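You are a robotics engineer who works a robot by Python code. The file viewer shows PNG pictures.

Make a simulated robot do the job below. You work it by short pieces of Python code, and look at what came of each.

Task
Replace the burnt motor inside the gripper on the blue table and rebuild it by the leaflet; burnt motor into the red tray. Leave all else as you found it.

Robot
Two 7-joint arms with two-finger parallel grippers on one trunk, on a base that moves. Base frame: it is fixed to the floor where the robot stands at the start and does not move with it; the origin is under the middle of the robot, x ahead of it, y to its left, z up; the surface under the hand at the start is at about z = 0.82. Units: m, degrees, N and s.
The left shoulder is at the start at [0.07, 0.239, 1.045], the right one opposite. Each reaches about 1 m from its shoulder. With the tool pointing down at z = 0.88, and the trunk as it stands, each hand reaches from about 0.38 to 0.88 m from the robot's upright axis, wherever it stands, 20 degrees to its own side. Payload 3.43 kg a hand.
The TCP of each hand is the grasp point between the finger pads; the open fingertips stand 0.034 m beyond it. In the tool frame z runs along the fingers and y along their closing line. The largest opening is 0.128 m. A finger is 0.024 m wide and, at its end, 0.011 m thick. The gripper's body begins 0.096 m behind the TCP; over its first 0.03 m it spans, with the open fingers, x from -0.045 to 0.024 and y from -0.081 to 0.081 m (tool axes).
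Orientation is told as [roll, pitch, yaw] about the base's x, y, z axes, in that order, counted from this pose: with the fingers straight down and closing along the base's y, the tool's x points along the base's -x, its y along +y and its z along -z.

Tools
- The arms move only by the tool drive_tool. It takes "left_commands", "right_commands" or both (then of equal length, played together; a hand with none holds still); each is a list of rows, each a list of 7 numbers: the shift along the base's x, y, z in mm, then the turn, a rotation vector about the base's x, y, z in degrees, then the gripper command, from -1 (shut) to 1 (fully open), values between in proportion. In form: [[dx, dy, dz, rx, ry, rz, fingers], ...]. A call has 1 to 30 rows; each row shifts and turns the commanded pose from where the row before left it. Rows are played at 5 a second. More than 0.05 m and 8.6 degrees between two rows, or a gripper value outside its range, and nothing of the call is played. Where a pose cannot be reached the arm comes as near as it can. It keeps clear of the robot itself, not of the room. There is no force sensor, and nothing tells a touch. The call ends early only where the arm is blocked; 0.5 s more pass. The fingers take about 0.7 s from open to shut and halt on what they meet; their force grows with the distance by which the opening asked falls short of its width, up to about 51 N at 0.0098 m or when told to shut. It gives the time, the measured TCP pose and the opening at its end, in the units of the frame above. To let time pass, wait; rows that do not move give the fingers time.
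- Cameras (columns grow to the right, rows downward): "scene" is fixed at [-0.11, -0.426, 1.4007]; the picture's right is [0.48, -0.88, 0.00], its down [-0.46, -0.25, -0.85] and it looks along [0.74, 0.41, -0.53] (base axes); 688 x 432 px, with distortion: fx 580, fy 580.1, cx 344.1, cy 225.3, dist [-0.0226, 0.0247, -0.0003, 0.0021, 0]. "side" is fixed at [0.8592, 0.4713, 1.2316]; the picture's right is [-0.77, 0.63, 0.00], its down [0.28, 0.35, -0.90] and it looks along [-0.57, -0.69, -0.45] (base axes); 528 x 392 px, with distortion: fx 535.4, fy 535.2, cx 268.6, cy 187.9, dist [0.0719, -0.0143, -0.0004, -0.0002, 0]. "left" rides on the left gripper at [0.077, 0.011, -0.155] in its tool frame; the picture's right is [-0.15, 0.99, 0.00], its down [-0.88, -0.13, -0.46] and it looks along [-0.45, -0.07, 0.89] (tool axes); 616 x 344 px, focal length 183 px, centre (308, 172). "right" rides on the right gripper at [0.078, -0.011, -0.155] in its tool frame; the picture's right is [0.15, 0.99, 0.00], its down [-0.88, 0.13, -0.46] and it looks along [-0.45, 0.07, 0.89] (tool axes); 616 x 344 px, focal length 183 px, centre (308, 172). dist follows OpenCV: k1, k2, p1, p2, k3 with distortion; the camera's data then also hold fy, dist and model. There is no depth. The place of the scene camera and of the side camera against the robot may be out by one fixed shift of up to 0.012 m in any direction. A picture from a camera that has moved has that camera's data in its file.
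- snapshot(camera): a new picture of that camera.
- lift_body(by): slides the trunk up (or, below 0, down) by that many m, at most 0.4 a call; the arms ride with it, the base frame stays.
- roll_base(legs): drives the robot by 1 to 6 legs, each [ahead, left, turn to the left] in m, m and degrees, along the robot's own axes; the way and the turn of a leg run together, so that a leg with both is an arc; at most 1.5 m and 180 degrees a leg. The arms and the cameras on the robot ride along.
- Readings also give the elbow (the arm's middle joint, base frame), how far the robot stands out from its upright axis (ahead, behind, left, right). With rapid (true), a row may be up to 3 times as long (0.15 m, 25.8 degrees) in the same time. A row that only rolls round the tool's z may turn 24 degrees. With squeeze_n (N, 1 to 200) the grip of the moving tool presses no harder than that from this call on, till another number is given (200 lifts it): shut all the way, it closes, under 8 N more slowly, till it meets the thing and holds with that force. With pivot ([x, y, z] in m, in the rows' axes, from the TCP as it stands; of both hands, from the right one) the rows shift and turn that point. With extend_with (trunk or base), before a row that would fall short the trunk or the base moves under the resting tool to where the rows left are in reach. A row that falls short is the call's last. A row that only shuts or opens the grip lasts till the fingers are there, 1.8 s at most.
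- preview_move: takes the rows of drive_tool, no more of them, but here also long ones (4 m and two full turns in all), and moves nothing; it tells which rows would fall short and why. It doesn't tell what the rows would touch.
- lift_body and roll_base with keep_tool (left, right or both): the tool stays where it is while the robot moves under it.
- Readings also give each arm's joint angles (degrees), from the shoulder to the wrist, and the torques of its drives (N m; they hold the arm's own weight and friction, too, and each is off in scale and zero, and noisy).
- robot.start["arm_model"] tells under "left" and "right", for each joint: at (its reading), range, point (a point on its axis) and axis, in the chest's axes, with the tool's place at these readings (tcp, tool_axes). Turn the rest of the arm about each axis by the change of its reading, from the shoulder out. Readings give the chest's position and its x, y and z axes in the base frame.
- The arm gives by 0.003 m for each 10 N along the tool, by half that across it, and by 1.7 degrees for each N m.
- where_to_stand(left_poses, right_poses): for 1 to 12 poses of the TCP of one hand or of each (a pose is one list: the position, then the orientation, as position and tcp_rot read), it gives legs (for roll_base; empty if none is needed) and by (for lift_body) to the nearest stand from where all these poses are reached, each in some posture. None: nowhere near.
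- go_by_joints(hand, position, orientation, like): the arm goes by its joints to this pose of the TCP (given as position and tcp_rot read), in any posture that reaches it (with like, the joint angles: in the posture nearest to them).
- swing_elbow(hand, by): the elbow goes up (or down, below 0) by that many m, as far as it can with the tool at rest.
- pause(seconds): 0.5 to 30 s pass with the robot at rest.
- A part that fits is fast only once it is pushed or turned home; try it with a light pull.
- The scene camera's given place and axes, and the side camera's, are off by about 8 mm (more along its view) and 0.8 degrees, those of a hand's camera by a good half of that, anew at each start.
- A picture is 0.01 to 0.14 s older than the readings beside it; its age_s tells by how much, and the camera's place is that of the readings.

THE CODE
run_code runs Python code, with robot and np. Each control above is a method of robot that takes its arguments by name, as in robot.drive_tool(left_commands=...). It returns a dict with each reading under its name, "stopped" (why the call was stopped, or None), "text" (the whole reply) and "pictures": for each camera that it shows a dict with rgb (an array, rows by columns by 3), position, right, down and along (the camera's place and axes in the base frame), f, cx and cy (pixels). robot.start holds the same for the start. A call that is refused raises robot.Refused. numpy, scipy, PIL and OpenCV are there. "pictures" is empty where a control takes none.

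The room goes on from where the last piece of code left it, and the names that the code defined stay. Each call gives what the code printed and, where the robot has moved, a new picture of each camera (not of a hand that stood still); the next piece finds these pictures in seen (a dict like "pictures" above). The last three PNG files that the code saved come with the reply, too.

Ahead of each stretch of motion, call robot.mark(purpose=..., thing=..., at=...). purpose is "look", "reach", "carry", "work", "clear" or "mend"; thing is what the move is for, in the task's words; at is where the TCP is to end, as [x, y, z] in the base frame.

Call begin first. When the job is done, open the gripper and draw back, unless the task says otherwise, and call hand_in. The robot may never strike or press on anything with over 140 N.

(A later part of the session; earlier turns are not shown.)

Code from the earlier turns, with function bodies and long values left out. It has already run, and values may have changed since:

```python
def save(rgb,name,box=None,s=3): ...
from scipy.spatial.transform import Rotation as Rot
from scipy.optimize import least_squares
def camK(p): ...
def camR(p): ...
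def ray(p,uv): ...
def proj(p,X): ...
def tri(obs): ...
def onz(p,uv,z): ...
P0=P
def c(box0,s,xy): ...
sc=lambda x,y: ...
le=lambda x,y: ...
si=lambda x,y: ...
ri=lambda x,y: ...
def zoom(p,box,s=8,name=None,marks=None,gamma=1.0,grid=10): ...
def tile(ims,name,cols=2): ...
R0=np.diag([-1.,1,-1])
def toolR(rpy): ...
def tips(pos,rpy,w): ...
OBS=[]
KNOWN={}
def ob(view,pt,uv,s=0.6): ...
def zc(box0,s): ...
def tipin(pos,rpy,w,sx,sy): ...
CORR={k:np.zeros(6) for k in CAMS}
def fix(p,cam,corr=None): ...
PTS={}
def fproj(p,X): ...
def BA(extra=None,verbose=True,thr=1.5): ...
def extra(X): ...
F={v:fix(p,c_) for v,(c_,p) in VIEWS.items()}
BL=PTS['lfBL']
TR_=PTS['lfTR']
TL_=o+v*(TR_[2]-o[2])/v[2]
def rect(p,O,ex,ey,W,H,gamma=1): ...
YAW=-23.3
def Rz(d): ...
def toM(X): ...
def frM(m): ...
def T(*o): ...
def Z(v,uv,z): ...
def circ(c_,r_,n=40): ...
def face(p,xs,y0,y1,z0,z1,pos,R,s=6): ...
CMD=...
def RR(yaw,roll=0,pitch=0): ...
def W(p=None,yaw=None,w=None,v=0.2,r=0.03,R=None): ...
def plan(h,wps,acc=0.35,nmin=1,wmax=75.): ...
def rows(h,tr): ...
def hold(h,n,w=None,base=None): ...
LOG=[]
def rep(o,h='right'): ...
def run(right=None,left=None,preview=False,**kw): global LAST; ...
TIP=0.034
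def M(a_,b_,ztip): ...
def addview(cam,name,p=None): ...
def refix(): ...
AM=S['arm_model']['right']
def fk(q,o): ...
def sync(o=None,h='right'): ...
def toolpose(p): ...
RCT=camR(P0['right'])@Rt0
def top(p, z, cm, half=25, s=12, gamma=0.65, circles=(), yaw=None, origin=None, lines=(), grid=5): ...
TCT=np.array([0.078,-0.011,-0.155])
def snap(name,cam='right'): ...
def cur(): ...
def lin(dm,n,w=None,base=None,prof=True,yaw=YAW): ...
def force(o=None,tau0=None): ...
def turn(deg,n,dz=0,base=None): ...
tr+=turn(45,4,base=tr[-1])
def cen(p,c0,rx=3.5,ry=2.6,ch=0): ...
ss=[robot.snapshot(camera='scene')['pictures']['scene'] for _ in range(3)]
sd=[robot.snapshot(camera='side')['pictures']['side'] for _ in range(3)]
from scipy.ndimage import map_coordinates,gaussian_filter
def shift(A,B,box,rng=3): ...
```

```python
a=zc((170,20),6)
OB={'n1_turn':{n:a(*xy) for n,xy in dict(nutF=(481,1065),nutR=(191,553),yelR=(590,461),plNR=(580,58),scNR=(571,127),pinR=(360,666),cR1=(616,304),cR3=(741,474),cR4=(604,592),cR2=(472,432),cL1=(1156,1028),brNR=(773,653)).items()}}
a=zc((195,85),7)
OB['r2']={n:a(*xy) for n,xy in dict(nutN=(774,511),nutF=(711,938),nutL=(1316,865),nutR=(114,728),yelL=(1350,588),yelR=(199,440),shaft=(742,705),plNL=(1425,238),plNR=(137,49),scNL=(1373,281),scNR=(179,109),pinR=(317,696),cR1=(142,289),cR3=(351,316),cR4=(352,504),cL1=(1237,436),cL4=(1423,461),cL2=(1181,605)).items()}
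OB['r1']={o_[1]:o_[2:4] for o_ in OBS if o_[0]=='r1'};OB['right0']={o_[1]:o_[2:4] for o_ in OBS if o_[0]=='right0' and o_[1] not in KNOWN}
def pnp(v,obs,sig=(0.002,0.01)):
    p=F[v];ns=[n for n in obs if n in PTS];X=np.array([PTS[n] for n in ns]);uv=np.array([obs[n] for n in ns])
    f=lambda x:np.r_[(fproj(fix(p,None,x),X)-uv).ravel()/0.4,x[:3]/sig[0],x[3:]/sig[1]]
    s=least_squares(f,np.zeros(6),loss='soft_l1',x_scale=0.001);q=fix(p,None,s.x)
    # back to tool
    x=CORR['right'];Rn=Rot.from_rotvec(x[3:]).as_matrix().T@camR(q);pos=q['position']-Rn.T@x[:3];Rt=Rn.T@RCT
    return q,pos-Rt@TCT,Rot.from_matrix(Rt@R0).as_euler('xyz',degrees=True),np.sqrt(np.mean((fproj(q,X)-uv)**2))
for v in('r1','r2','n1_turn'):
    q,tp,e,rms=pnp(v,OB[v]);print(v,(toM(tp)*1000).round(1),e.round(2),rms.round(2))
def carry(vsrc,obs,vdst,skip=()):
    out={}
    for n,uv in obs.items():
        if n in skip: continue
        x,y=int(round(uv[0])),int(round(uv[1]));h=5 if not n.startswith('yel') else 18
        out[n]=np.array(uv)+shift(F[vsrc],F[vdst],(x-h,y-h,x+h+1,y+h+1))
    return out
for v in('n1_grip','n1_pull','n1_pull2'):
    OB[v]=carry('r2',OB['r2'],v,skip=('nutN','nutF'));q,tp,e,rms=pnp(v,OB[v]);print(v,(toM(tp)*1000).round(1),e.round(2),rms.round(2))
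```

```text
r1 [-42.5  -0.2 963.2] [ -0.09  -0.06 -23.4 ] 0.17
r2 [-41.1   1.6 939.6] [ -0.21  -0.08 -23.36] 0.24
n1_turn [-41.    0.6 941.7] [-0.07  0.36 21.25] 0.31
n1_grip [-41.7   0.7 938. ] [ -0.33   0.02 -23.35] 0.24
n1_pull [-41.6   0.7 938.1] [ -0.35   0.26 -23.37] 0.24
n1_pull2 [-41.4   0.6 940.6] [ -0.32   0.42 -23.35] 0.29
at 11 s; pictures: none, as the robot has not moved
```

```python
o=run(turn(55,4,dz=1.5));print(force());snap('n1_turn2')
print(cen(robot.snapshot(camera='scene')['pictures']['scene'],(331,281.3)))
tile([zoom(F[v],(288,138,324,174),16,gamma=.6,grid=5) for v in('n1_turn','n1_turn2')],'a.png')
```

```text
t=12.1 stop=None pos=[ 0.4183 -0.1196  0.9402] M=[-41.4   1.5 940.2] err=[-0.4  0.7 -3. ] rot=[-0.1, 0.4, 76.6] w=0.0241
   q=[-60.2, 145.7, 80.0, 130.7, -66.8, 80.3, -164.4] tau=[25.49, 0.99, 11.08, -5.26, -0.4, 0.58, -0.26]
[ 1.4 -2.6 10.9]
[331.35 281.46]
at 12 s; pictures: scene, right, side, a.png
```

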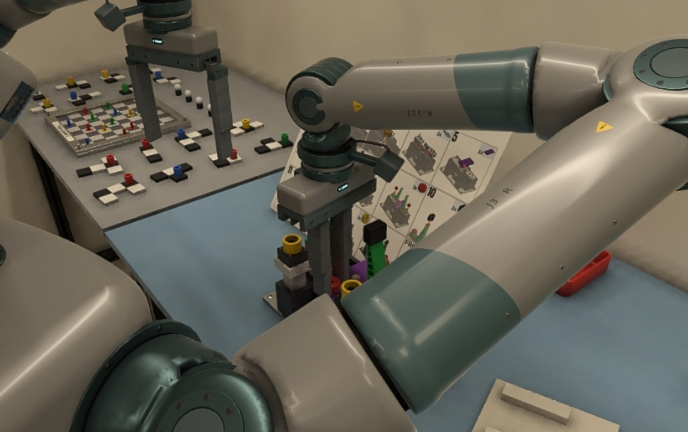

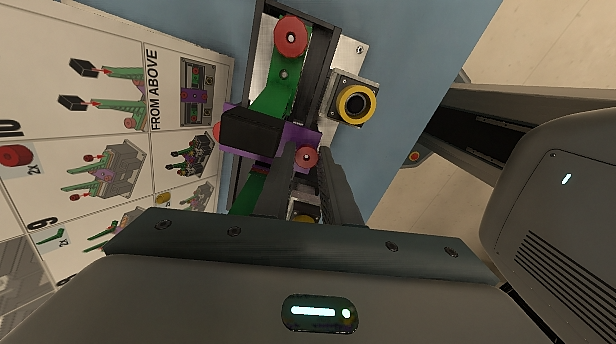

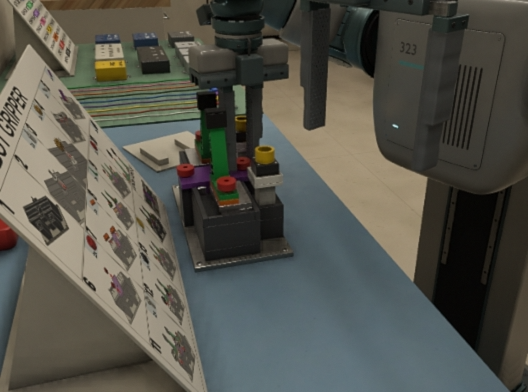

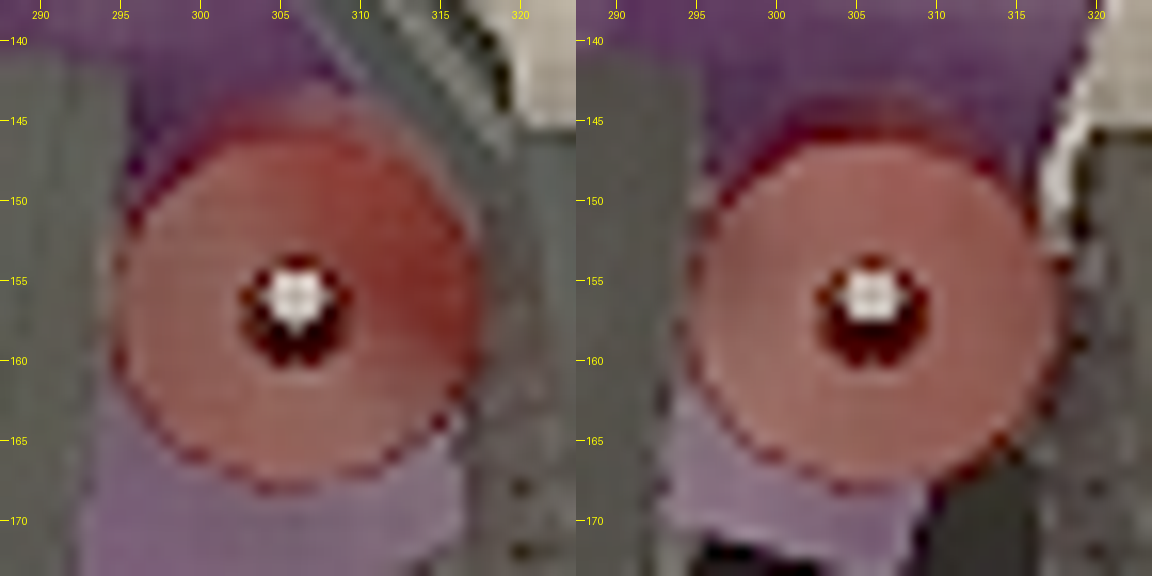

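```python
ps=[robot.snapshot(camera='right')['pictures']['right'] for _ in range(6)]
avg=dict(F['n1_turn2']);avg['rgb']=np.mean([p['rgb'] for p in ps],0).astype(np.uint8)
ex=TR_-TL_;ey=BL-TL_
rect(avg,TL_+0.38*ex+0.15*ey,0.62*ex,0.85*ey,1300,1250,0.85).save('a.png')
ps=[robot.snapshot(camera='left')['pictures']['left'] for _ in range(6)]
al=fix(ps[0],'left');al['rgb']=np.mean([p['rgb'] for p in ps],0).astype(np.uint8)
rect(al,TL_,ex,ey,1400,1050,0.85).save('b.png')
ps=[robot.snapshot(camera='side')['pictures']['side'] for _ in range(6)]
al=fix(ps[0],'side');al['rgb']=np.mean([p['rgb'] for p in ps],0).astype(np.uint8)
rect(al,TL_+0.36*ey,0.42*ex,0.34*ey,1400,840,0.85).save('c.png')
```

```text
at 12 s; pictures: a.png, b.png, c.png
```

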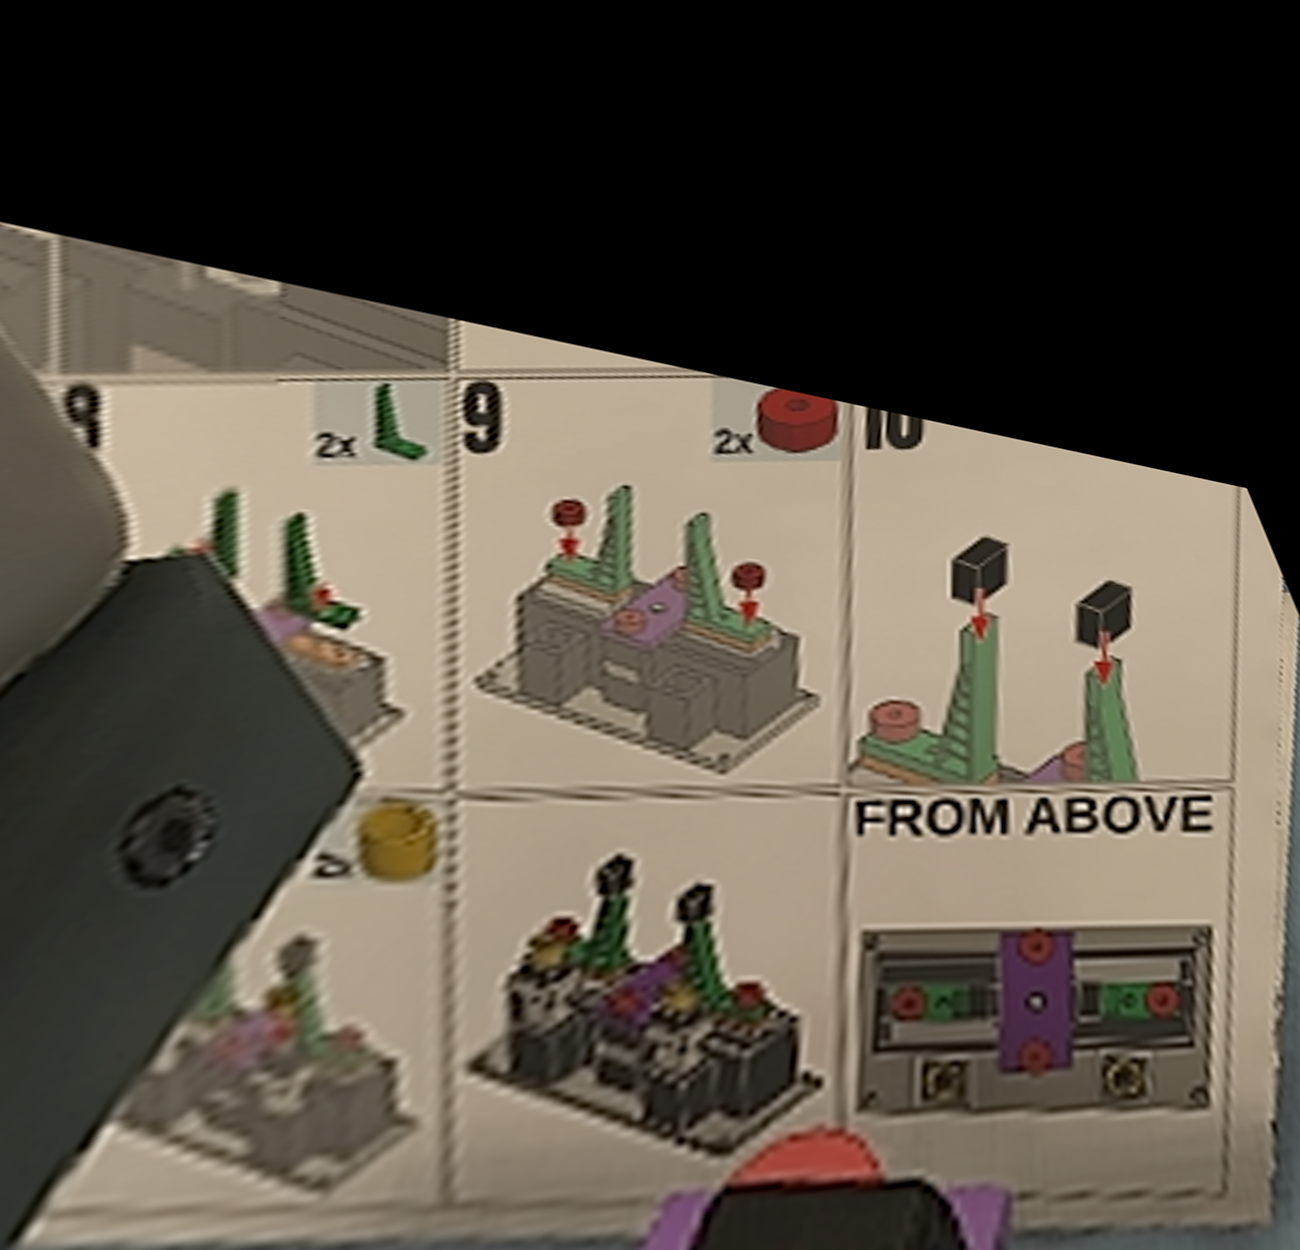

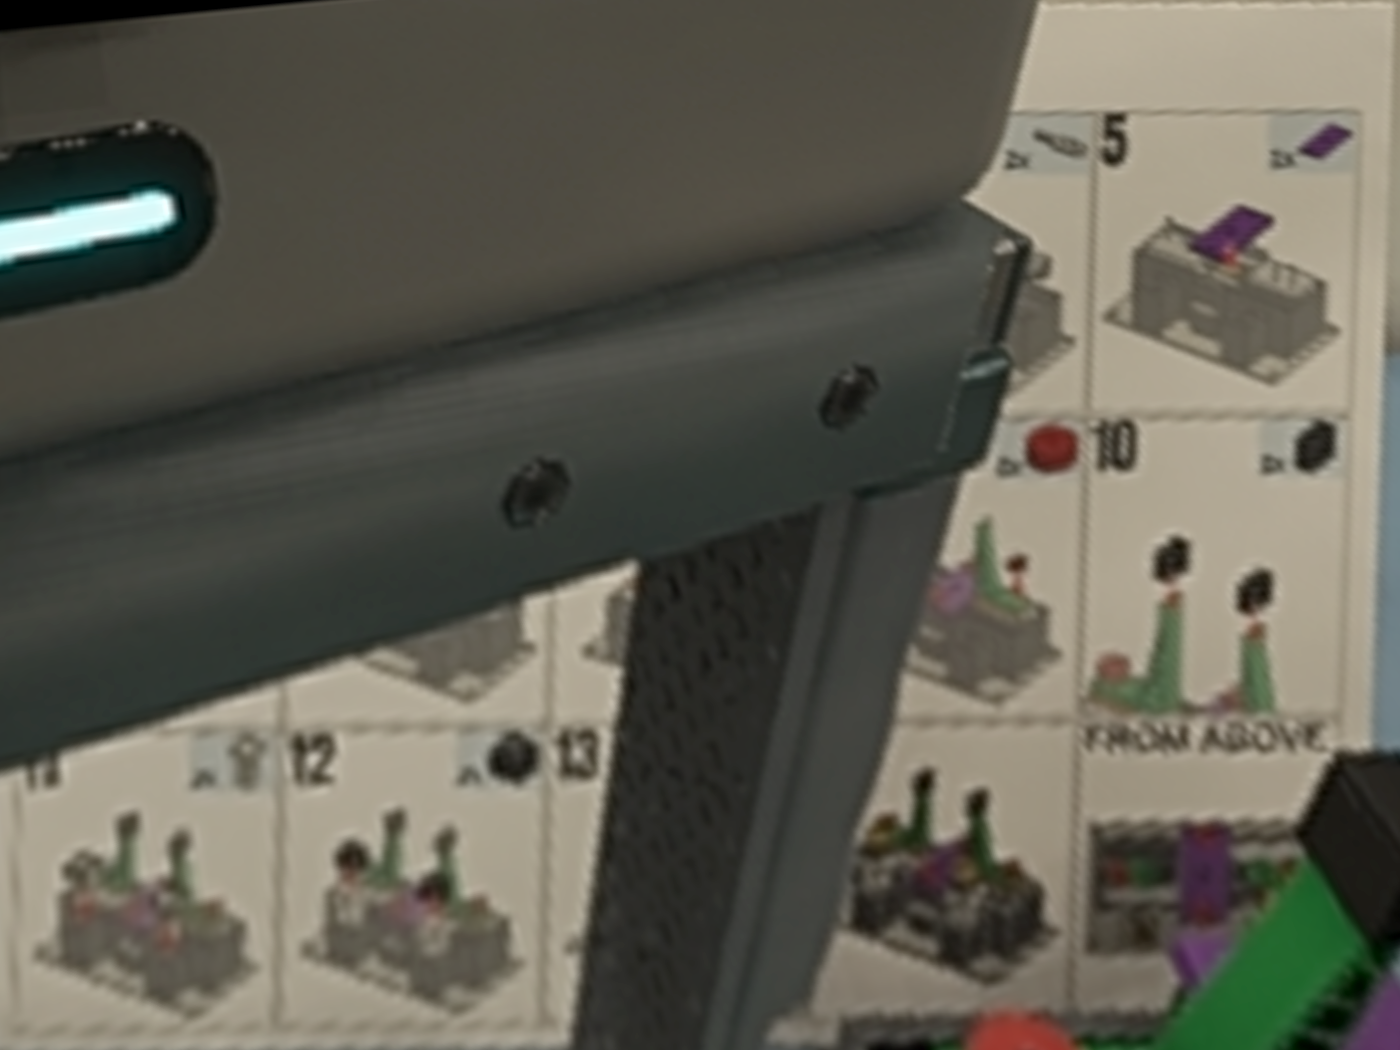

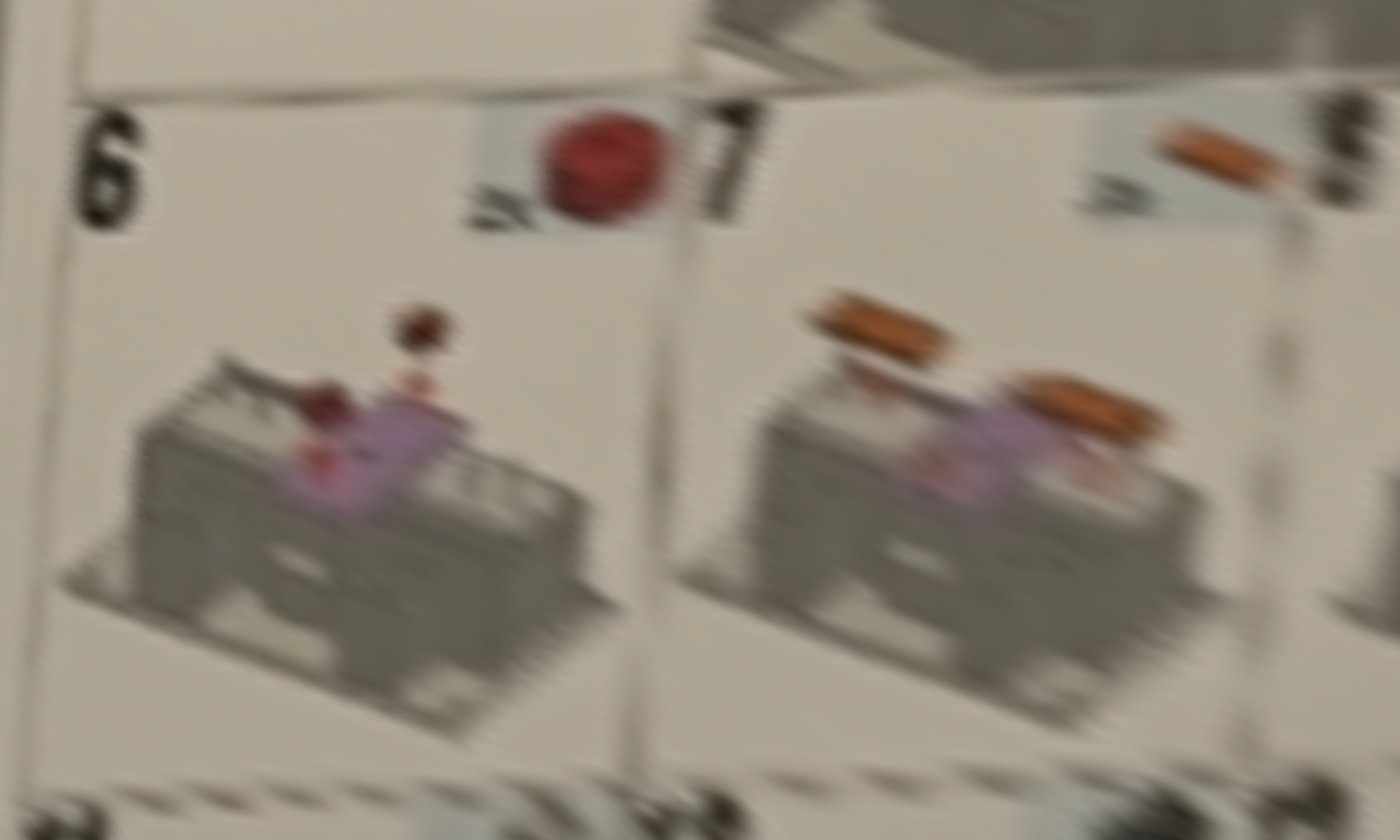

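```python
def avgsnap(cam,n=6):
    ps=[robot.snapshot(camera=cam)['pictures'][cam] for _ in range(n)];q=fix(ps[0],cam);q['rgb']=np.mean([p['rgb'] for p in ps],0).round().astype(np.uint8);return q
As=avgsnap('scene');Ad=avgsnap('side')
tile([zoom(p,(316,268,346,298),18,gamma=.6,grid=5) for p in(P0['scene'],As)]+[zoom(p,(227,148,257,178),18,gamma=.6,grid=5) for p in(P0['side'],Ad)],'a.png')
np.set_printoptions(linewidth=220)
for nm,ps,xs,ys in(('scene',(P0['scene'],ss[0],As),slice(331,335),slice(272,297)),('side',(P0['side'],sd[0],Ad),slice(240,244),slice(152,175))):
    print(nm,ys)
    for ch in(0,2):
        for p in ps: print(ch,np.asarray(p['rgb'])[ys,xs,ch].mean(1).round().astype(int))
```

```text
scene slice(272, 297, None)
0 [ 38  40  54  84 112 135 143 142 128  96  96 132 144 146 143 122  91  80  78  75  69  56  46  49  52]
0 [37 34 42 61 78 87 90 89 80 61 62 83 90 92 93 85 74 71 68 66 58 50 40 38 42]
0 [32 32 34 42 62 79 83 81 73 58 64 84 93 96 95 78 59 55 53 51 47 40 37 36 36]
2 [33 34 44 55 50 40 30 29 25  9  9 31 31 29 32 26 12 14 16 18 24 28 34 44 49]
2 [34 32 37 44 42 30 22 21 18  7  7 20 20 19 21 19 16 18 18 20 23 28 30 32 35]
2 [18 18 16 14 20 24 21 21 20 10 11 23 25 26 30 22 12 14 15 16 20 24 27 29 30]
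side slice(152, 175, None)
0 [ 40  32  38  44  62 100 122 115  84 103 132 129  81  52  47  47  48  42  32  38  46  54  59]
0 [25 22 28 32 41 62 73 70 54 61 72 70 58 50 47 47 45 39 31 38 42 44 48]
0 [ 30  28  35  40  56  86 100  89  65  80  94  88  64  52  50  50  50  41  29  38  45  48  52]
2 [30 23 28 28 27 40 44 35  9 27 52 53 20  6 10 12 15 15 14 30 43 52 58]
2 [18 16 20 20 20 27 29 22  7 12 21 19 12  8  8 10 11 12 14 30 39 42 46]
2 [23 22 26 26 26 36 36 24  4 18 29 26 12  9 10 12 14 14 14 31 42 47 51]
at 12 s; pictures: a.png
```

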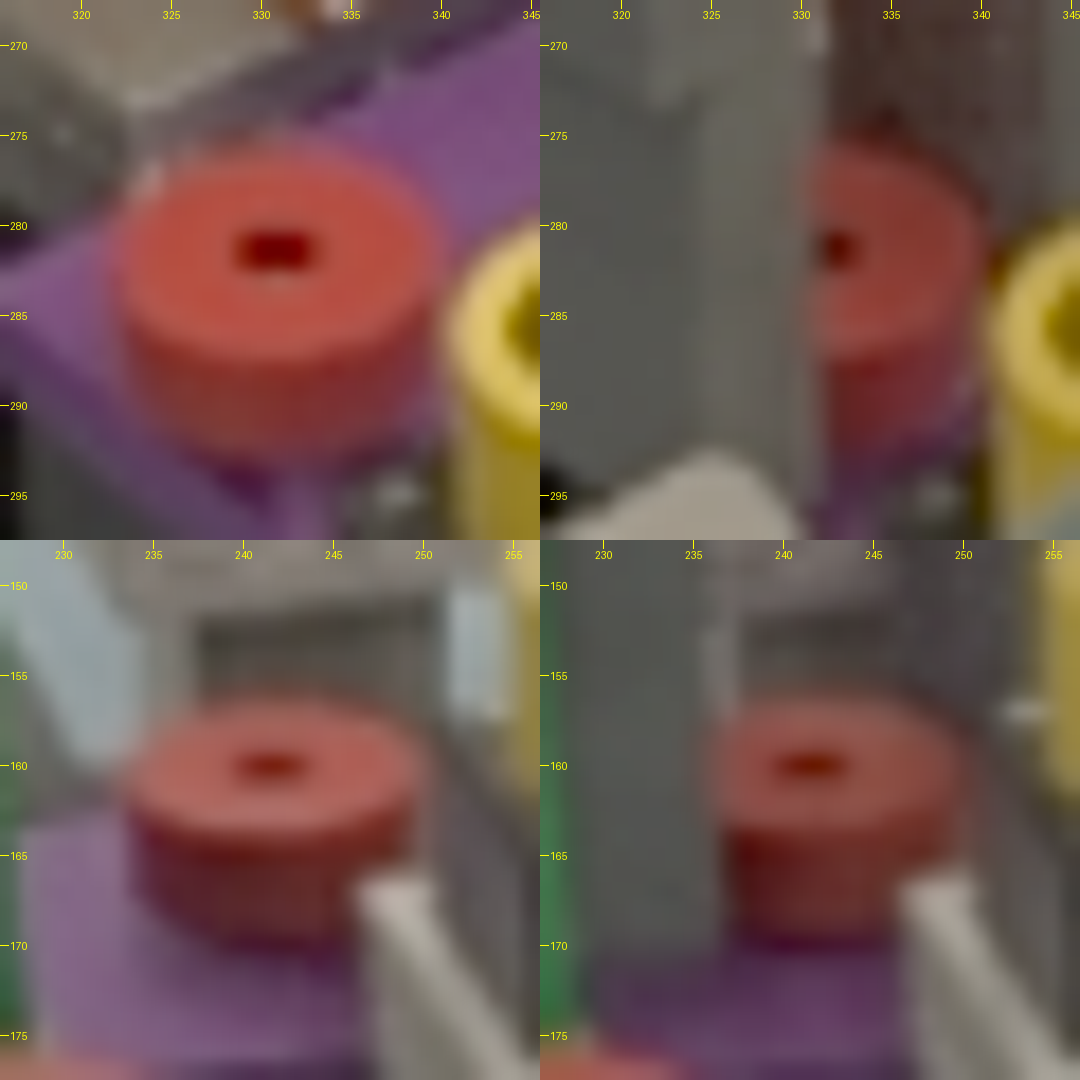

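```python
def mm(a_,b_,z): return frM(np.c_[a_,b_,z]/1000 if not np.isscalar(a_) else np.array([a_,b_,z])/1000)
def boxpts(a0,a1,b0,b1,z,n=14):
    t=np.linspace(0,1,n);return np.vstack([mm(a0+(a1-a0)*t,0*t+b,0*t+z) for b in(b0,b1)]+[mm(0*t+a_,b0+(b1-b0)*t,0*t+z) for a_ in(a0,a1)])
mk=np.vstack([boxpts(-52,52.4,-25.3,26.7,901.5)]+[circ(mm(a_,0.7,z),0.0125,24) for a_ in(-41.8,42.1) for z in(913.5,901.5)])
zoom(P0['scene'],(305,250,405,310),14,'a.png',gamma=.6,marks=fproj(F['scene0'],mk))
zoom(P0['side'],(170,150,260,200),15,'b.png',gamma=.6,marks=fproj(F['side0'],mk))
```

```text
at 12 s; pictures: a.png, b.png
```

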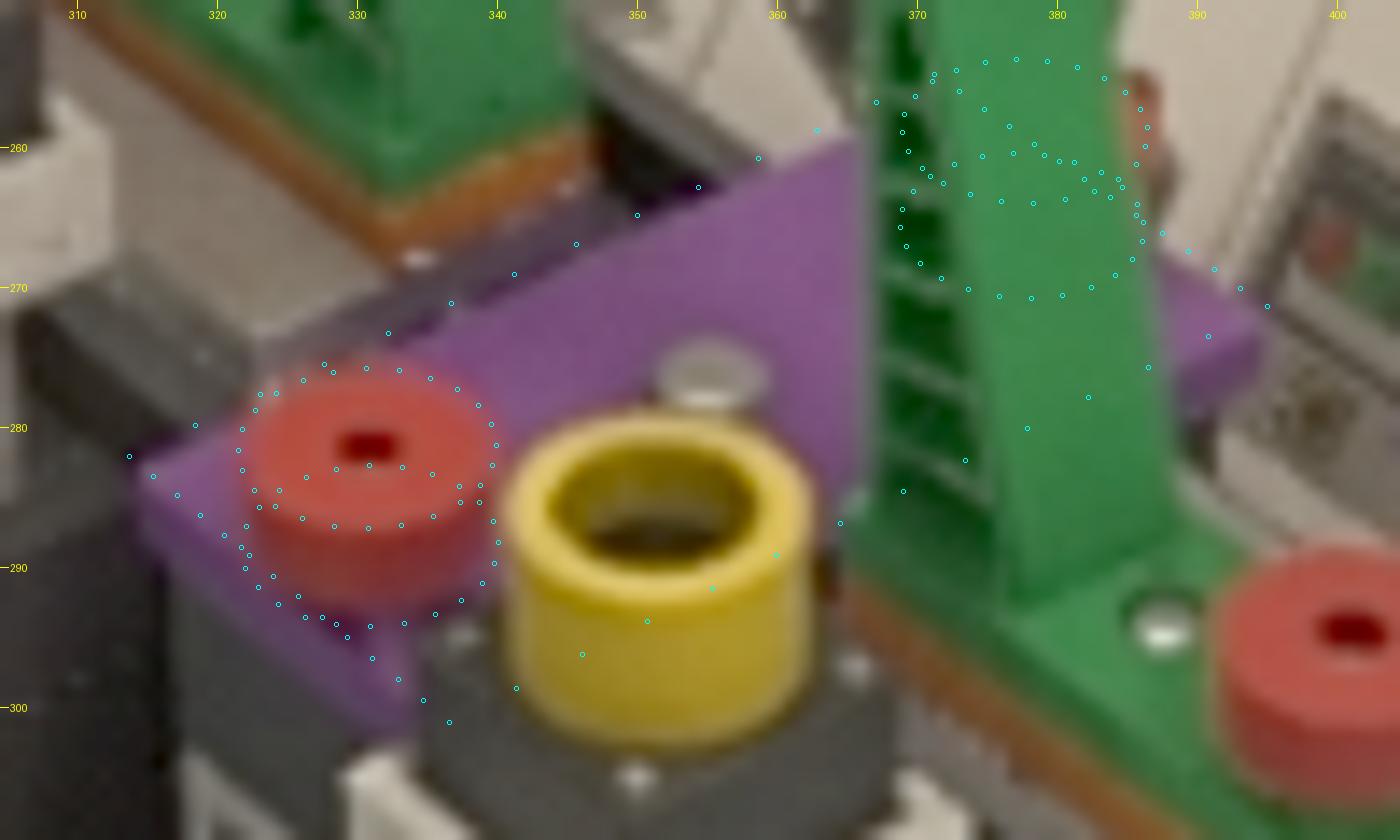

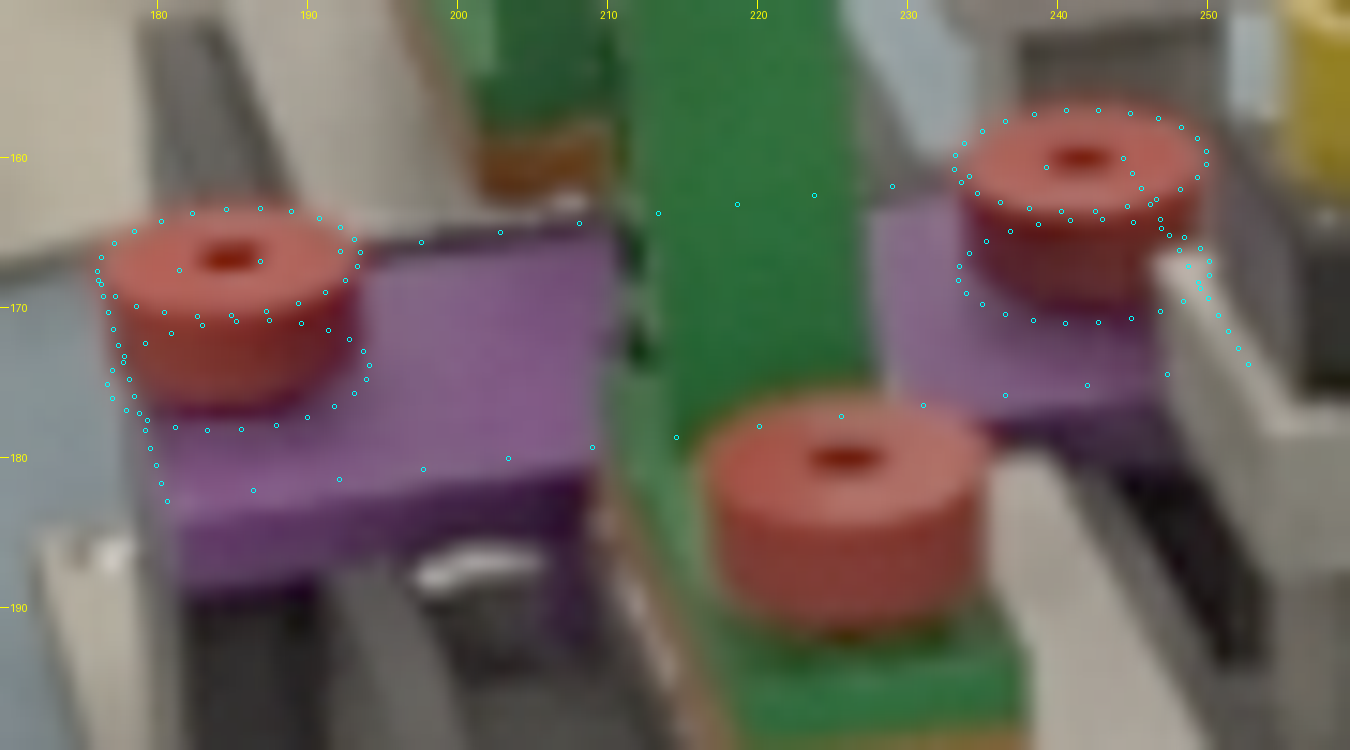

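```python
robot.mark(purpose='mend',thing='near red cap: deeper grip after the pads slid',at=M(-41.8,0.8,900).tolist())
tr=lin([0,0,-3],1,w=0.032);tr+=lin([0,0,-7.2],2,base=tr[-1]);tr+=hold('right',1,base=tr[-1]);tr+=hold('right',2,w=0.0,base=tr[-1])
o=run(tr,squeeze_n=200);print(force(),cur());snap('n1_grip2')
robot.mark(purpose='work',thing='near red cap: pull it off its stud',at=M(-41.8,0.8,919).tolist())
o=run(lin([0,0,19],1));print(force());snap('n1_pull3')
tile([zoom(F[v],(288,138,324,174),16,gamma=.6,grid=5) for v in('n1_grip2','n1_pull3')],'a.png')
```

```text
t=14.0 stop=None pos=[ 0.4184 -0.1187  0.9355] M=[-41.6   2.3 935.5] err=[-0.3  1.6  2.5] rot=[-0.5, 0.1, 76.6] w=0.0242
   q=[-58.0, 146.4, 76.2, 131.1, -67.2, 77.0, -164.8] tau=[18.75, 3.99, 6.51, -2.64, 0.12, -0.5, -0.26]
[-2.4  0.7 -8.3] [-40.6712   0.9951 899.    ]
t=14.8 stop=None pos=[ 0.4189 -0.1196  0.9418] M=[-40.8   1.7 941.8] err=[  0.2   0.7 -10.2] rot=[-0.1, 0.2, 76.6] w=0.0243
   q=[-57.0, 146.2, 76.4, 131.0, -65.8, 77.3, -165.4] tau=[29.47, 0.99, 14.48, -5.24, 1.48, 0.51, -0.23]
[-6.  -5.6 24.9]
at 15 s; pictures: scene, side, a.png
```

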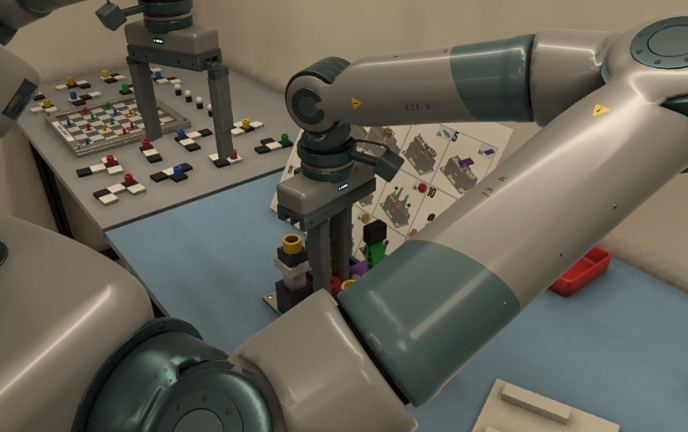

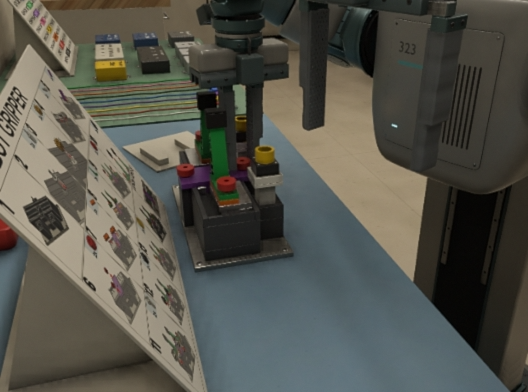

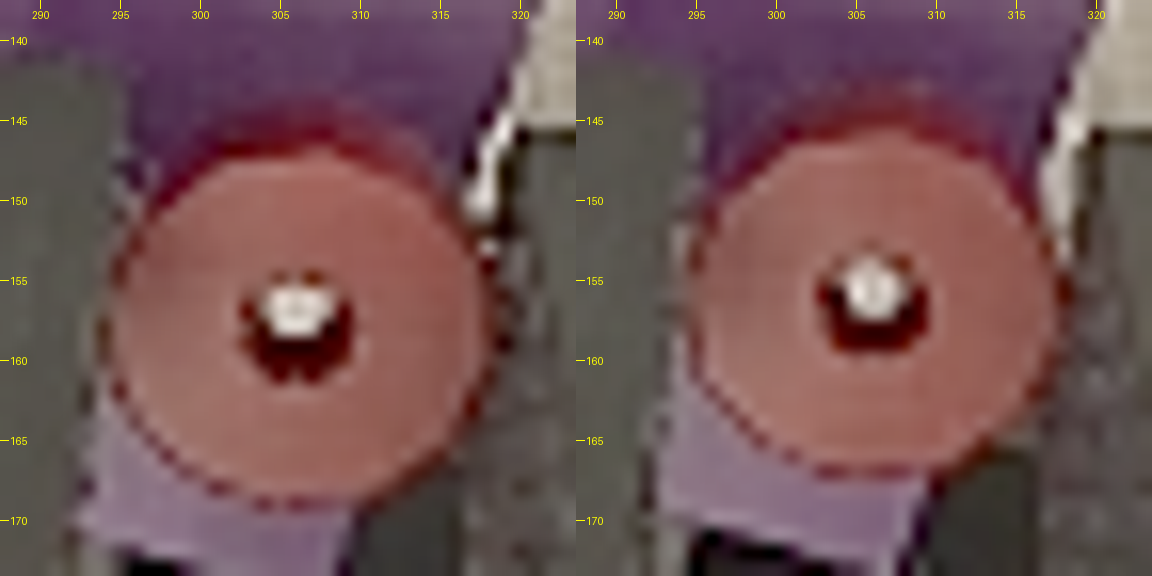

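```python
def leanR(th,yawrel=90):  # th>0: finger tips point toward +a (hand leans to the robot)
    return Rot.from_rotvec(-np.radians(th)*(Rz(YAW)@np.array([0,1.,0])))*RR(YAW+yawrel)
def leanP(cm,th,over,yawrel=90):
    R=leanR(th,yawrel);z=(R.as_matrix()@R0)[:,2];return frM(np.array(cm)/1000)+z*(over/1000-TIP),R
p_,R_=leanP((-41,1.0,910.4),20,5.5);print(toM(p_)*1000,((R_.as_matrix()@R0).T@Rz(YAW)).round(2),R_.as_euler('xyz',degrees=True))
def interp(b_,p,R,n,w=None,prof=True):
    from scipy.spatial.transform import Slerp
    sl=Slerp([0,1],Rot.concatenate([b_['R'],R]));out=[]
    for k in range(1,n+1):
        t=k/n;t=(t*t*(3-2*t)*0.6+0.4*t) if prof else t
        out.append(dict(p=b_['p']+(p-b_['p'])*t,R=sl(t),w=b_['w'] if w is None else w))
    return out
print(run(interp(CMD['right'],p_,R_,5),preview=True))
p2,R2=leanP((42.5,1.0,910.4),-20,5.5)
print(run(interp(CMD['right'],p2,R2,8),preview=True))
def ik(p,R,o,q0,dz=0,wq=None):
    o2=dict(o);o2['chest position']=np.array(o['chest position'])+[0,0,dz];rg=np.array(AM['range'])
    def f(q):
        t,Rt,_,_=fk(q,o2);mid=(q-rg.mean(1))/(np.diff(rg)[:,0]/2)
        return np.r_[(t-p)*1000,Rot.from_matrix(Rt@(R.as_matrix()@R0).T).as_rotvec(degrees=True)*5,0.5*mid**4]
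    s=least_squares(f,np.clip(q0,rg[:,0]+.1,rg[:,1]-.1),bounds=(rg[:,0],rg[:,1]));return s.x.round(0),np.abs(s.fun[:6]).max().round(2)
for dz in(0,0.1,0.2): print(dz,ik(p_,R_,o,np.array(o['right_joint angles']),dz))
```

```text
[-50.7476   1.     937.1812] [[-0.   -1.   -0.  ]
 [-0.94  0.   -0.34]
 [ 0.34  0.   -0.94]] [-20.   -0.   66.7]
right hand would fall short: row 3, 4 (row 3: joint 1, 2 at its end (1 is at the shoulder); short by 0.006 m and 6.0 degrees; another posture of the arm reaches the last pose; with extend_with the robot looks for a place from which the rows are in reach)
right hand would fall short: row 4, 5, 6, 7, 8 (row 4: joint 1, 7 at its end (1 is at the shoulder); short by 0.004 m and 1.0 degrees; another posture of the arm reaches the last pose; with extend_with the robot looks for a place from which the rows are in reach)
0 (array([ -66.,  147.,   90.,  142.,  -83.,   92., -139.]), np.float64(18.57))
0.1 (array([ -66.,  147.,   70.,  144.,  -98.,   78., -137.]), np.float64(27.88))
0.2 (array([ -66.,  147.,   50.,  144., -115.,   63., -134.]), np.float64(49.85))
at 15 s; pictures: scene, side
```

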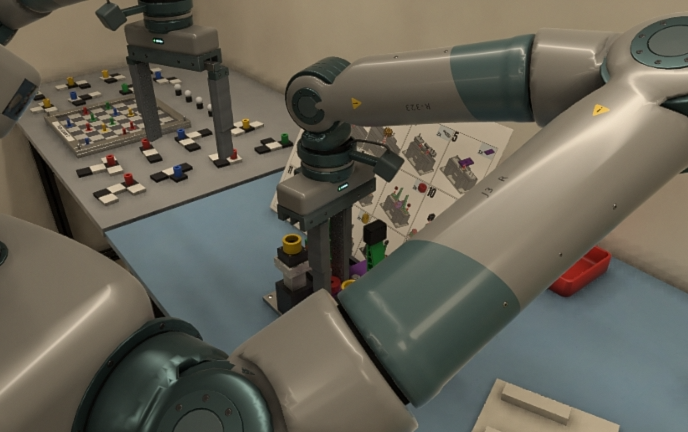

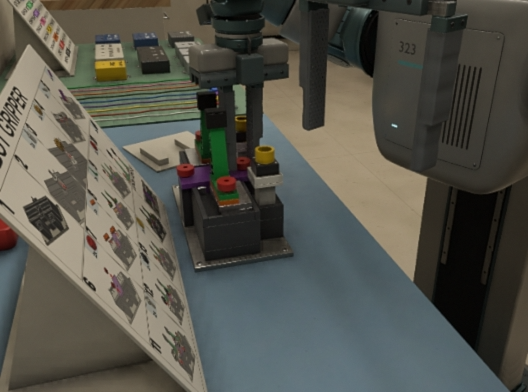

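```python
def ik2(p,R,q0,sh=(0,0,0)):
    o2=dict(LAST);o2['chest position']=np.array(LAST['chest position'])+sh;rg=np.array(AM['range'])
    def f(q):
        t,Rt,_,_=fk(q,o2);mid=(q-rg.mean(1))/(np.diff(rg)[:,0]/2)
        return np.r_[(t-p)*1000,Rot.from_matrix(Rt@(R.as_matrix()@R0).T).as_rotvec(degrees=True)*5,0.5*mid**4]
    s=least_squares(f,np.clip(q0,rg[:,0]+.1,rg[:,1]-.1),bounds=(rg[:,0],rg[:,1]),max_nfev=60);q=s.x
    return q.round(0),np.abs(s.fun[:6]).max().round(1),np.minimum(q-rg[:,0],rg[:,1]-q).min().round(0),fk(q,o2)[3][3].round(2)
KEY={'nearV':(M(-42,0,902),RR(YAW)),'nearVhigh':(M(-42,0,1030),RR(YAW)),'nearLean':leanP((-41,1,910),22,5),'nearLeanB':leanP((-41,1,910),22,5,-90),'farLean':leanP((42,1,910),-20,5),'farLeanB':leanP((42,1,910),-20,5,-90),'bridge':(M(0,0,893),RR(YAW+90)),'bridgeB':(M(0,0,893),RR(YAW-90)),
 'rails':(np.array([.381,-.405,.87]),RR(88.5)),'railsB':(np.array([.381,-.405,.87]),RR(-91.5)),'mat1':(np.array([.32,-.475,.86]),RR(YAW)),'tray':(np.array([.76,-.33,.9]),RR(YAW)),'new':(np.array([.53,-.604,.9]),RR(YAW))}
qa=np.array(LAST['right_joint angles']);qb=np.array([115,30,-90,120,-65,90,-66.])
for nm,q0,sh in(('here A',qa,(0,0,0)),('back A',qa,(-0.12,0,0)),('back down A',qa,(-0.1,0,-0.08)),('here B',qb,(0,0,0)),('here B up',qb,(0,0,0.1))):
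    print(nm)
    for k,(p,R) in KEY.items():
        q=q0.copy();q[6]=np.clip(-66-(R.as_euler('xyz',degrees=True)[2]-YAW),-160,160);print('  ',k,*ik2(p,R,q,np.array(sh)))
```

```text
here A
   nearV [-54. 147.  71. 131. -65.  73. -68.] 0.0 0.0 [ 0.38 -0.45  1.26]
   nearVhigh [-42. 147.  75. 120. -49.  83. -78.] 0.0 0.0 [ 0.33 -0.45  1.32]
   nearLean [ -66.  147.   90.  143.  -84.   93. -138.] 21.7 0.0 [ 0.42 -0.44  1.2 ]
   nearLeanB [-66. 147.  90. 143. -84.  93.  42.] 21.7 0.0 [ 0.42 -0.44  1.2 ]
   farLean [ -66.  142.   78.  111.  -56.   85. -172.] 27.1 0.0 [ 0.4  -0.48  1.18]
   farLeanB [-56. 146.  59. 105. -45.  78. -12.] 0.0 1.0 [ 0.39 -0.46  1.24]
   bridge [ -56.  145.   69.  126.  -67.   74. -164.] 0.0 2.0 [ 0.38 -0.46  1.24]
   bridgeB [-53. 146.  65. 126. -66.  72.  14.] 0.0 1.0 [ 0.38 -0.45  1.26]
   rails [ -66.  118.   73.  144.  -83.   95. -172.] 84.9 0.0 [ 0.28 -0.6   1.13]
   railsB [-22. 107.  24. 136. -78.  80. -37.] 0.0 8.0 [ 0.15 -0.64  1.16]
   mat1 [ -37.   80.   54.  138.  -83.  106. -115.] 0.0 6.0 [ 0.06 -0.67  1.  ]
   tray [ -66.  147.   55.   66.  -63.   78. -132.] 14.0 0.0 [ 0.42 -0.45  1.18]
   new [ -35.  112.   30.   89.  -72.   83. -147.] 0.0 25.0 [ 0.19 -0.63  1.17]
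back A
   nearV [-66. 147.  79. 111. -71.  84. -82.] 4.2 0.0 [ 0.3  -0.44  1.19]
   nearVhigh [-61. 147.  90. 103. -63.  98. -85.] 11.1 0.0 [ 0.28 -0.44  1.23]
   nearLean [ -66.  147.   82.  126.  -91.   89. -155.] 16.7 0.0 [ 0.3  -0.44  1.19]
   nearLeanB [-66. 147.  82. 126. -91.  89.  25.] 16.7 0.0 [ 0.3  -0.44  1.19]
   farLean [ -66.  147.   75.   98.  -61.   85. -172.] 67.4 0.0 [ 0.3  -0.44  1.19]
   farLeanB [-66. 147.  69.  86. -51.  87. -20.] 18.5 0.0 [ 0.3  -0.45  1.19]
   bridge [ -66.  147.   76.  108.  -74.   83. -172.] 14.1 0.0 [ 0.3  -0.44  1.19]
   bridgeB [-66. 147.  75. 105. -71.  83.   1.] 4.5 0.0 [ 0.3  -0.44  1.19]
   rails [ -28.  147.   -9.  136. -122.   19. -172.] 94.5 0.0 [ 0.15 -0.48  1.34]
   railsB [-41. 120.  36. 116. -74.  72. -46.] 0.0 25.0 [ 0.12 -0.6   1.2 ]
   mat1 [ -27.  105.   25.  121.  -80.   81. -120.] 0.0 23.0 [ 0.03 -0.65  1.14]
   tray [ -66.  147.   53.   61.  -62.   68. -137.] 82.5 0.0 [ 0.3  -0.45  1.18]
   new [ -54.  130.   33.   62.  -57.   78. -160.] 0.0 12.0 [ 0.2  -0.56  1.19]
back down A
   nearV [-65. 147.  90. 109. -66.  95. -80.] 2.9 0.0 [ 0.31 -0.44  1.12]
   nearVhigh [-53. 147.  90.  99. -56. 101. -86.] 17.3 0.0 [ 0.27 -0.44  1.19]
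   nearLean [ -61.  147.   90.  124.  -82.   96. -157.] 15.5 0.0 [ 0.3  -0.44  1.14]
   nearLeanB [-61. 147.  90. 124. -82.  96.  23.] 15.5 0.0 [ 0.3  -0.44  1.14]
   farLean [ -66.  147.   86.   93.  -56.   98. -172.] 58.9 0.0 [ 0.32 -0.44  1.12]
   farLeanB [-66. 147.  80.  83. -51.  98. -14.] 12.9 0.0 [ 0.32 -0.44  1.11]
   bridge [ -66.  147.   88.  105.  -69.   96. -172.] 10.0 0.0 [ 0.32 -0.44  1.12]
   bridgeB [-66. 147.  88. 103. -68.  96.   4.] 1.2 0.0 [ 0.32 -0.44  1.12]
   rails [ -66.  120.   86.  138.  -79.  103. -172.] 96.8 0.0 [ 0.19 -0.59  1.06]
   railsB [-28. 121.  33. 116. -65.  79. -49.] 0.0 26.0 [ 0.11 -0.6   1.16]
   mat1 [  -7.  112.   12.  121.  -69.   83. -124.] 0.0 23.0 [ 0.02 -0.63  1.13]
   tray [ -66.  147.   65.   57.  -68.   80. -137.] 68.7 0.0 [ 0.32 -0.45  1.1 ]
   new [ -46.  130.   32.   62.  -57.   85. -160.] 0.0 12.0 [ 0.2  -0.56  1.15]
here B
   nearV [ 118.   35. -100.  131.  -68.   81.  -65.] 0.0 13.0 [ 0.4  -0.46  1.21]
   nearVhigh [132.  34. -97. 120. -52.  88. -74.] 0.0 24.0 [ 0.35 -0.45  1.29]
   nearLean [ 125.   25. -102.  142.  -83.   83. -134.] 0.0 2.0 [ 0.4  -0.39  1.27]
   nearLeanB [ 126.   25. -103.  142.  -83.   82.   46.] 0.0 2.0 [ 0.4  -0.39  1.28]
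   farLean [  89.   37.  -71.  105.  -65.  107. -172.] 0.0 0.0 [ 0.43 -0.47  1.05]
   farLeanB [ 113.   38. -104.  105.  -53.   87.   -4.] 0.0 28.0 [ 0.4  -0.48  1.18]
   bridge [ 109.   37.  -92.  126.  -72.   89. -159.] 0.0 13.0 [ 0.41 -0.47  1.16]
   bridgeB [ 117.   37. -102.  126.  -70.   82.   19.] 0.0 18.0 [ 0.4  -0.47  1.2 ]
   rails [  77.   63.  -57.  144.  -76.  115. -172.] 78.5 0.0 [ 0.29 -0.61  1.01]
   railsB [107.  82. -96. 136. -81.  96. -34.] 0.0 8.0 [ 0.16 -0.66  1.07]
   mat1 [  72.   98.  -64.  138.  -82.   94. -117.] 0.0 6.0 [ 0.04 -0.67  1.07]
   tray [ 104.   32. -105.   58.  -76.   90. -132.] 0.0 25.0 [ 0.44 -0.44  1.13]
   new [ 112.   76. -104.   89.  -85.   98. -144.] 0.0 17.0 [ 0.2  -0.65  1.09]
here B up
   nearV [ 105.   34. -102.  134.  -84.   79.  -59.] 0.0 10.0 [ 0.43 -0.45  1.23]
   nearVhigh [122.  35. -99. 129. -64.  82. -67.] 0.0 15.0 [ 0.39 -0.46  1.33]
   nearLean [  99.   24.  -96.  144. -100.   99. -127.] 4.8 0.0 [ 0.47 -0.38  1.2 ]
   nearLeanB [  98.   24.  -96.  144. -100.  100.   53.] 4.8 0.0 [ 0.47 -0.38  1.2 ]
   farLean [  67.   34.  -55.  108.  -81.  115. -172.] 0.0 0.0 [ 0.42 -0.45  1.02]
   farLeanB [ 100.   39. -102.  108.  -64.   83.   -2.] 0.0 32.0 [ 0.42 -0.48  1.2 ]
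   bridge [ 101.   37. -100.  129.  -85.   82. -156.] 0.0 15.0 [ 0.43 -0.47  1.21]
   bridgeB [ 103.   37. -103.  129.  -85.   80.   24.] 0.0 15.0 [ 0.42 -0.47  1.22]
   rails [ 122.   56. -147.  144. -111.   68. -172.] 58.6 0.0 [ 0.3  -0.58  1.25]
   railsB [ 80.  82. -87. 136. -96.  86. -34.] 0.0 8.0 [ 0.16 -0.66  1.13]
   mat1 [  57.   98.  -71.  138.  -97.   78. -116.] 0.0 6.0 [ 0.05 -0.67  1.17]
   tray [  94.   34. -100.   60.  -83.   85. -131.] 0.0 30.0 [ 0.44 -0.45  1.16]
   new [  92.   77.  -94.   91.  -89.   88. -143.] 0.0 27.0 [ 0.19 -0.65  1.15]
at 15 s; pictures: none, as the robot has not moved
```

```python
robot.mark(purpose='work',thing='near red cap: twist it while pulling',at=M(-41.8,0.8,918).tolist())
o=run(turn(-100,6));print(force());snap('n1_turn3')
tile([zoom(F[v],(288,138,324,174),16,gamma=.6,grid=5) for v in('n1_pull3','n1_turn3')],'a.png')
```

```text
t=16.6 stop=None pos=[ 0.4172 -0.1205  0.9442] M=[-42.    0.2 944.2] err=[-1.5 -0.2 -7.8] rot=[0.0, 0.3, -23.0] w=0.0243
   q=[-54.3, 146.5, 73.4, 130.7, -64.4, 74.7, -67.5] tau=[28.43, 0.55, 12.83, -5.74, 0.25, 0.82, -0.09]
[-0.8 -4.8 19.9]
at 17 s; pictures: scene, right, side, a.png
```

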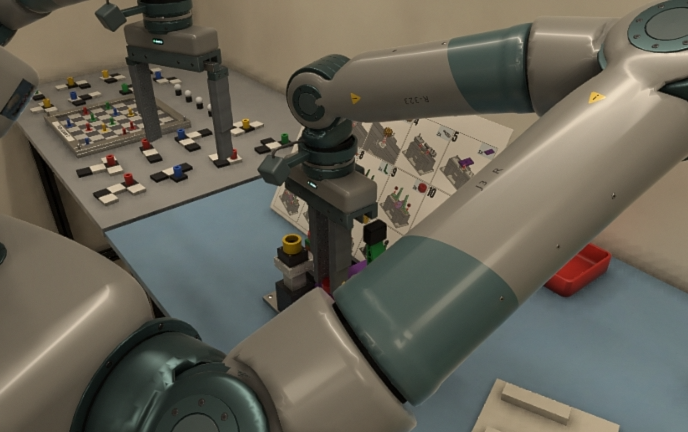

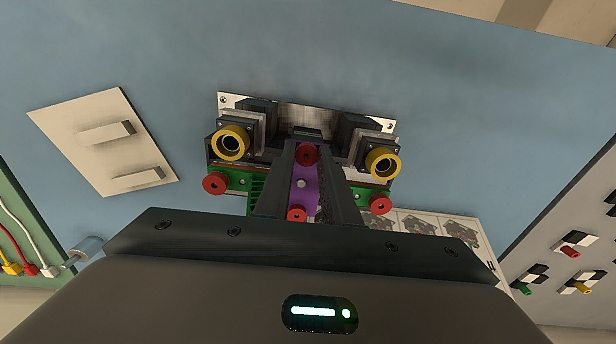

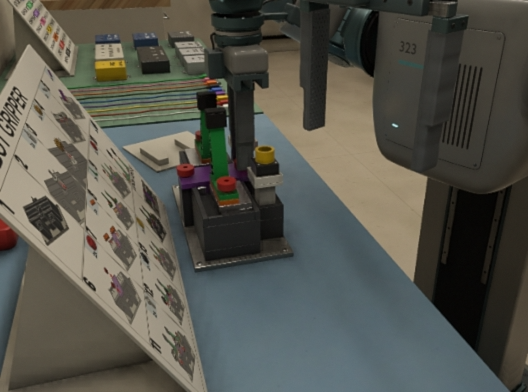

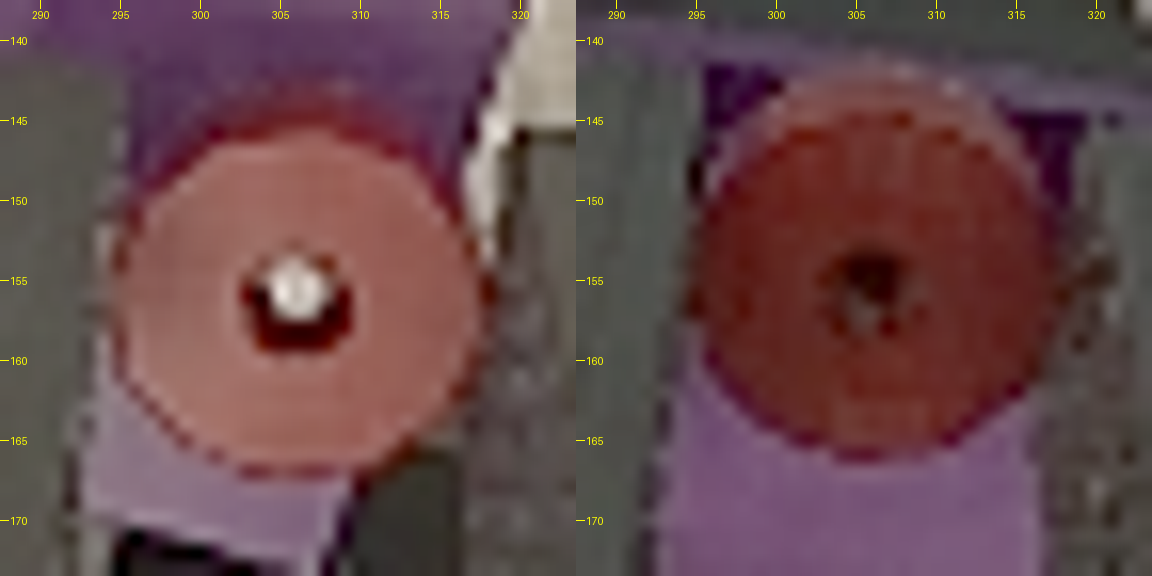

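```python
As=avgsnap('scene');Ad=avgsnap('side')
tile([zoom(p,(316,268,346,298),18,gamma=.6,grid=5) for p in(P0['scene'],As)]+[zoom(p,(227,148,257,178),18,gamma=.6,grid=5) for p in(P0['side'],Ad)],'a.png')
tile([zoom(P0['side'],(170,155,200,185),20,gamma=.5,grid=5),zoom(P0['side'],(211,170,241,200),20,gamma=.5,grid=5),zoom(P0['scene'],(386,283,416,313),20,gamma=.5,grid=5),zoom(P0['scene'],(301,220,331,250),20,gamma=.5,grid=5)],'b.png')
tile([top(F['r1'],913.5,(38,0),20,15,gamma=.5,circles=[(42.1,0.5,12.5)]),top(F['n1_turn'],929.3,(0,-92),20,15,gamma=.5,circles=[(-0.2,-92.3,12.5)]),top(F['n1_turn2'],929.3,(0,-92),20,15,gamma=.5,circles=[(-0.2,-92.3,12.5)]),top(F['r2'],929.3,(0,93),20,15,gamma=.5,circles=[(0.6,93.5,12.5)])],'c.png')
```

```text
at 17 s; pictures: a.png, b.png, c.png
```

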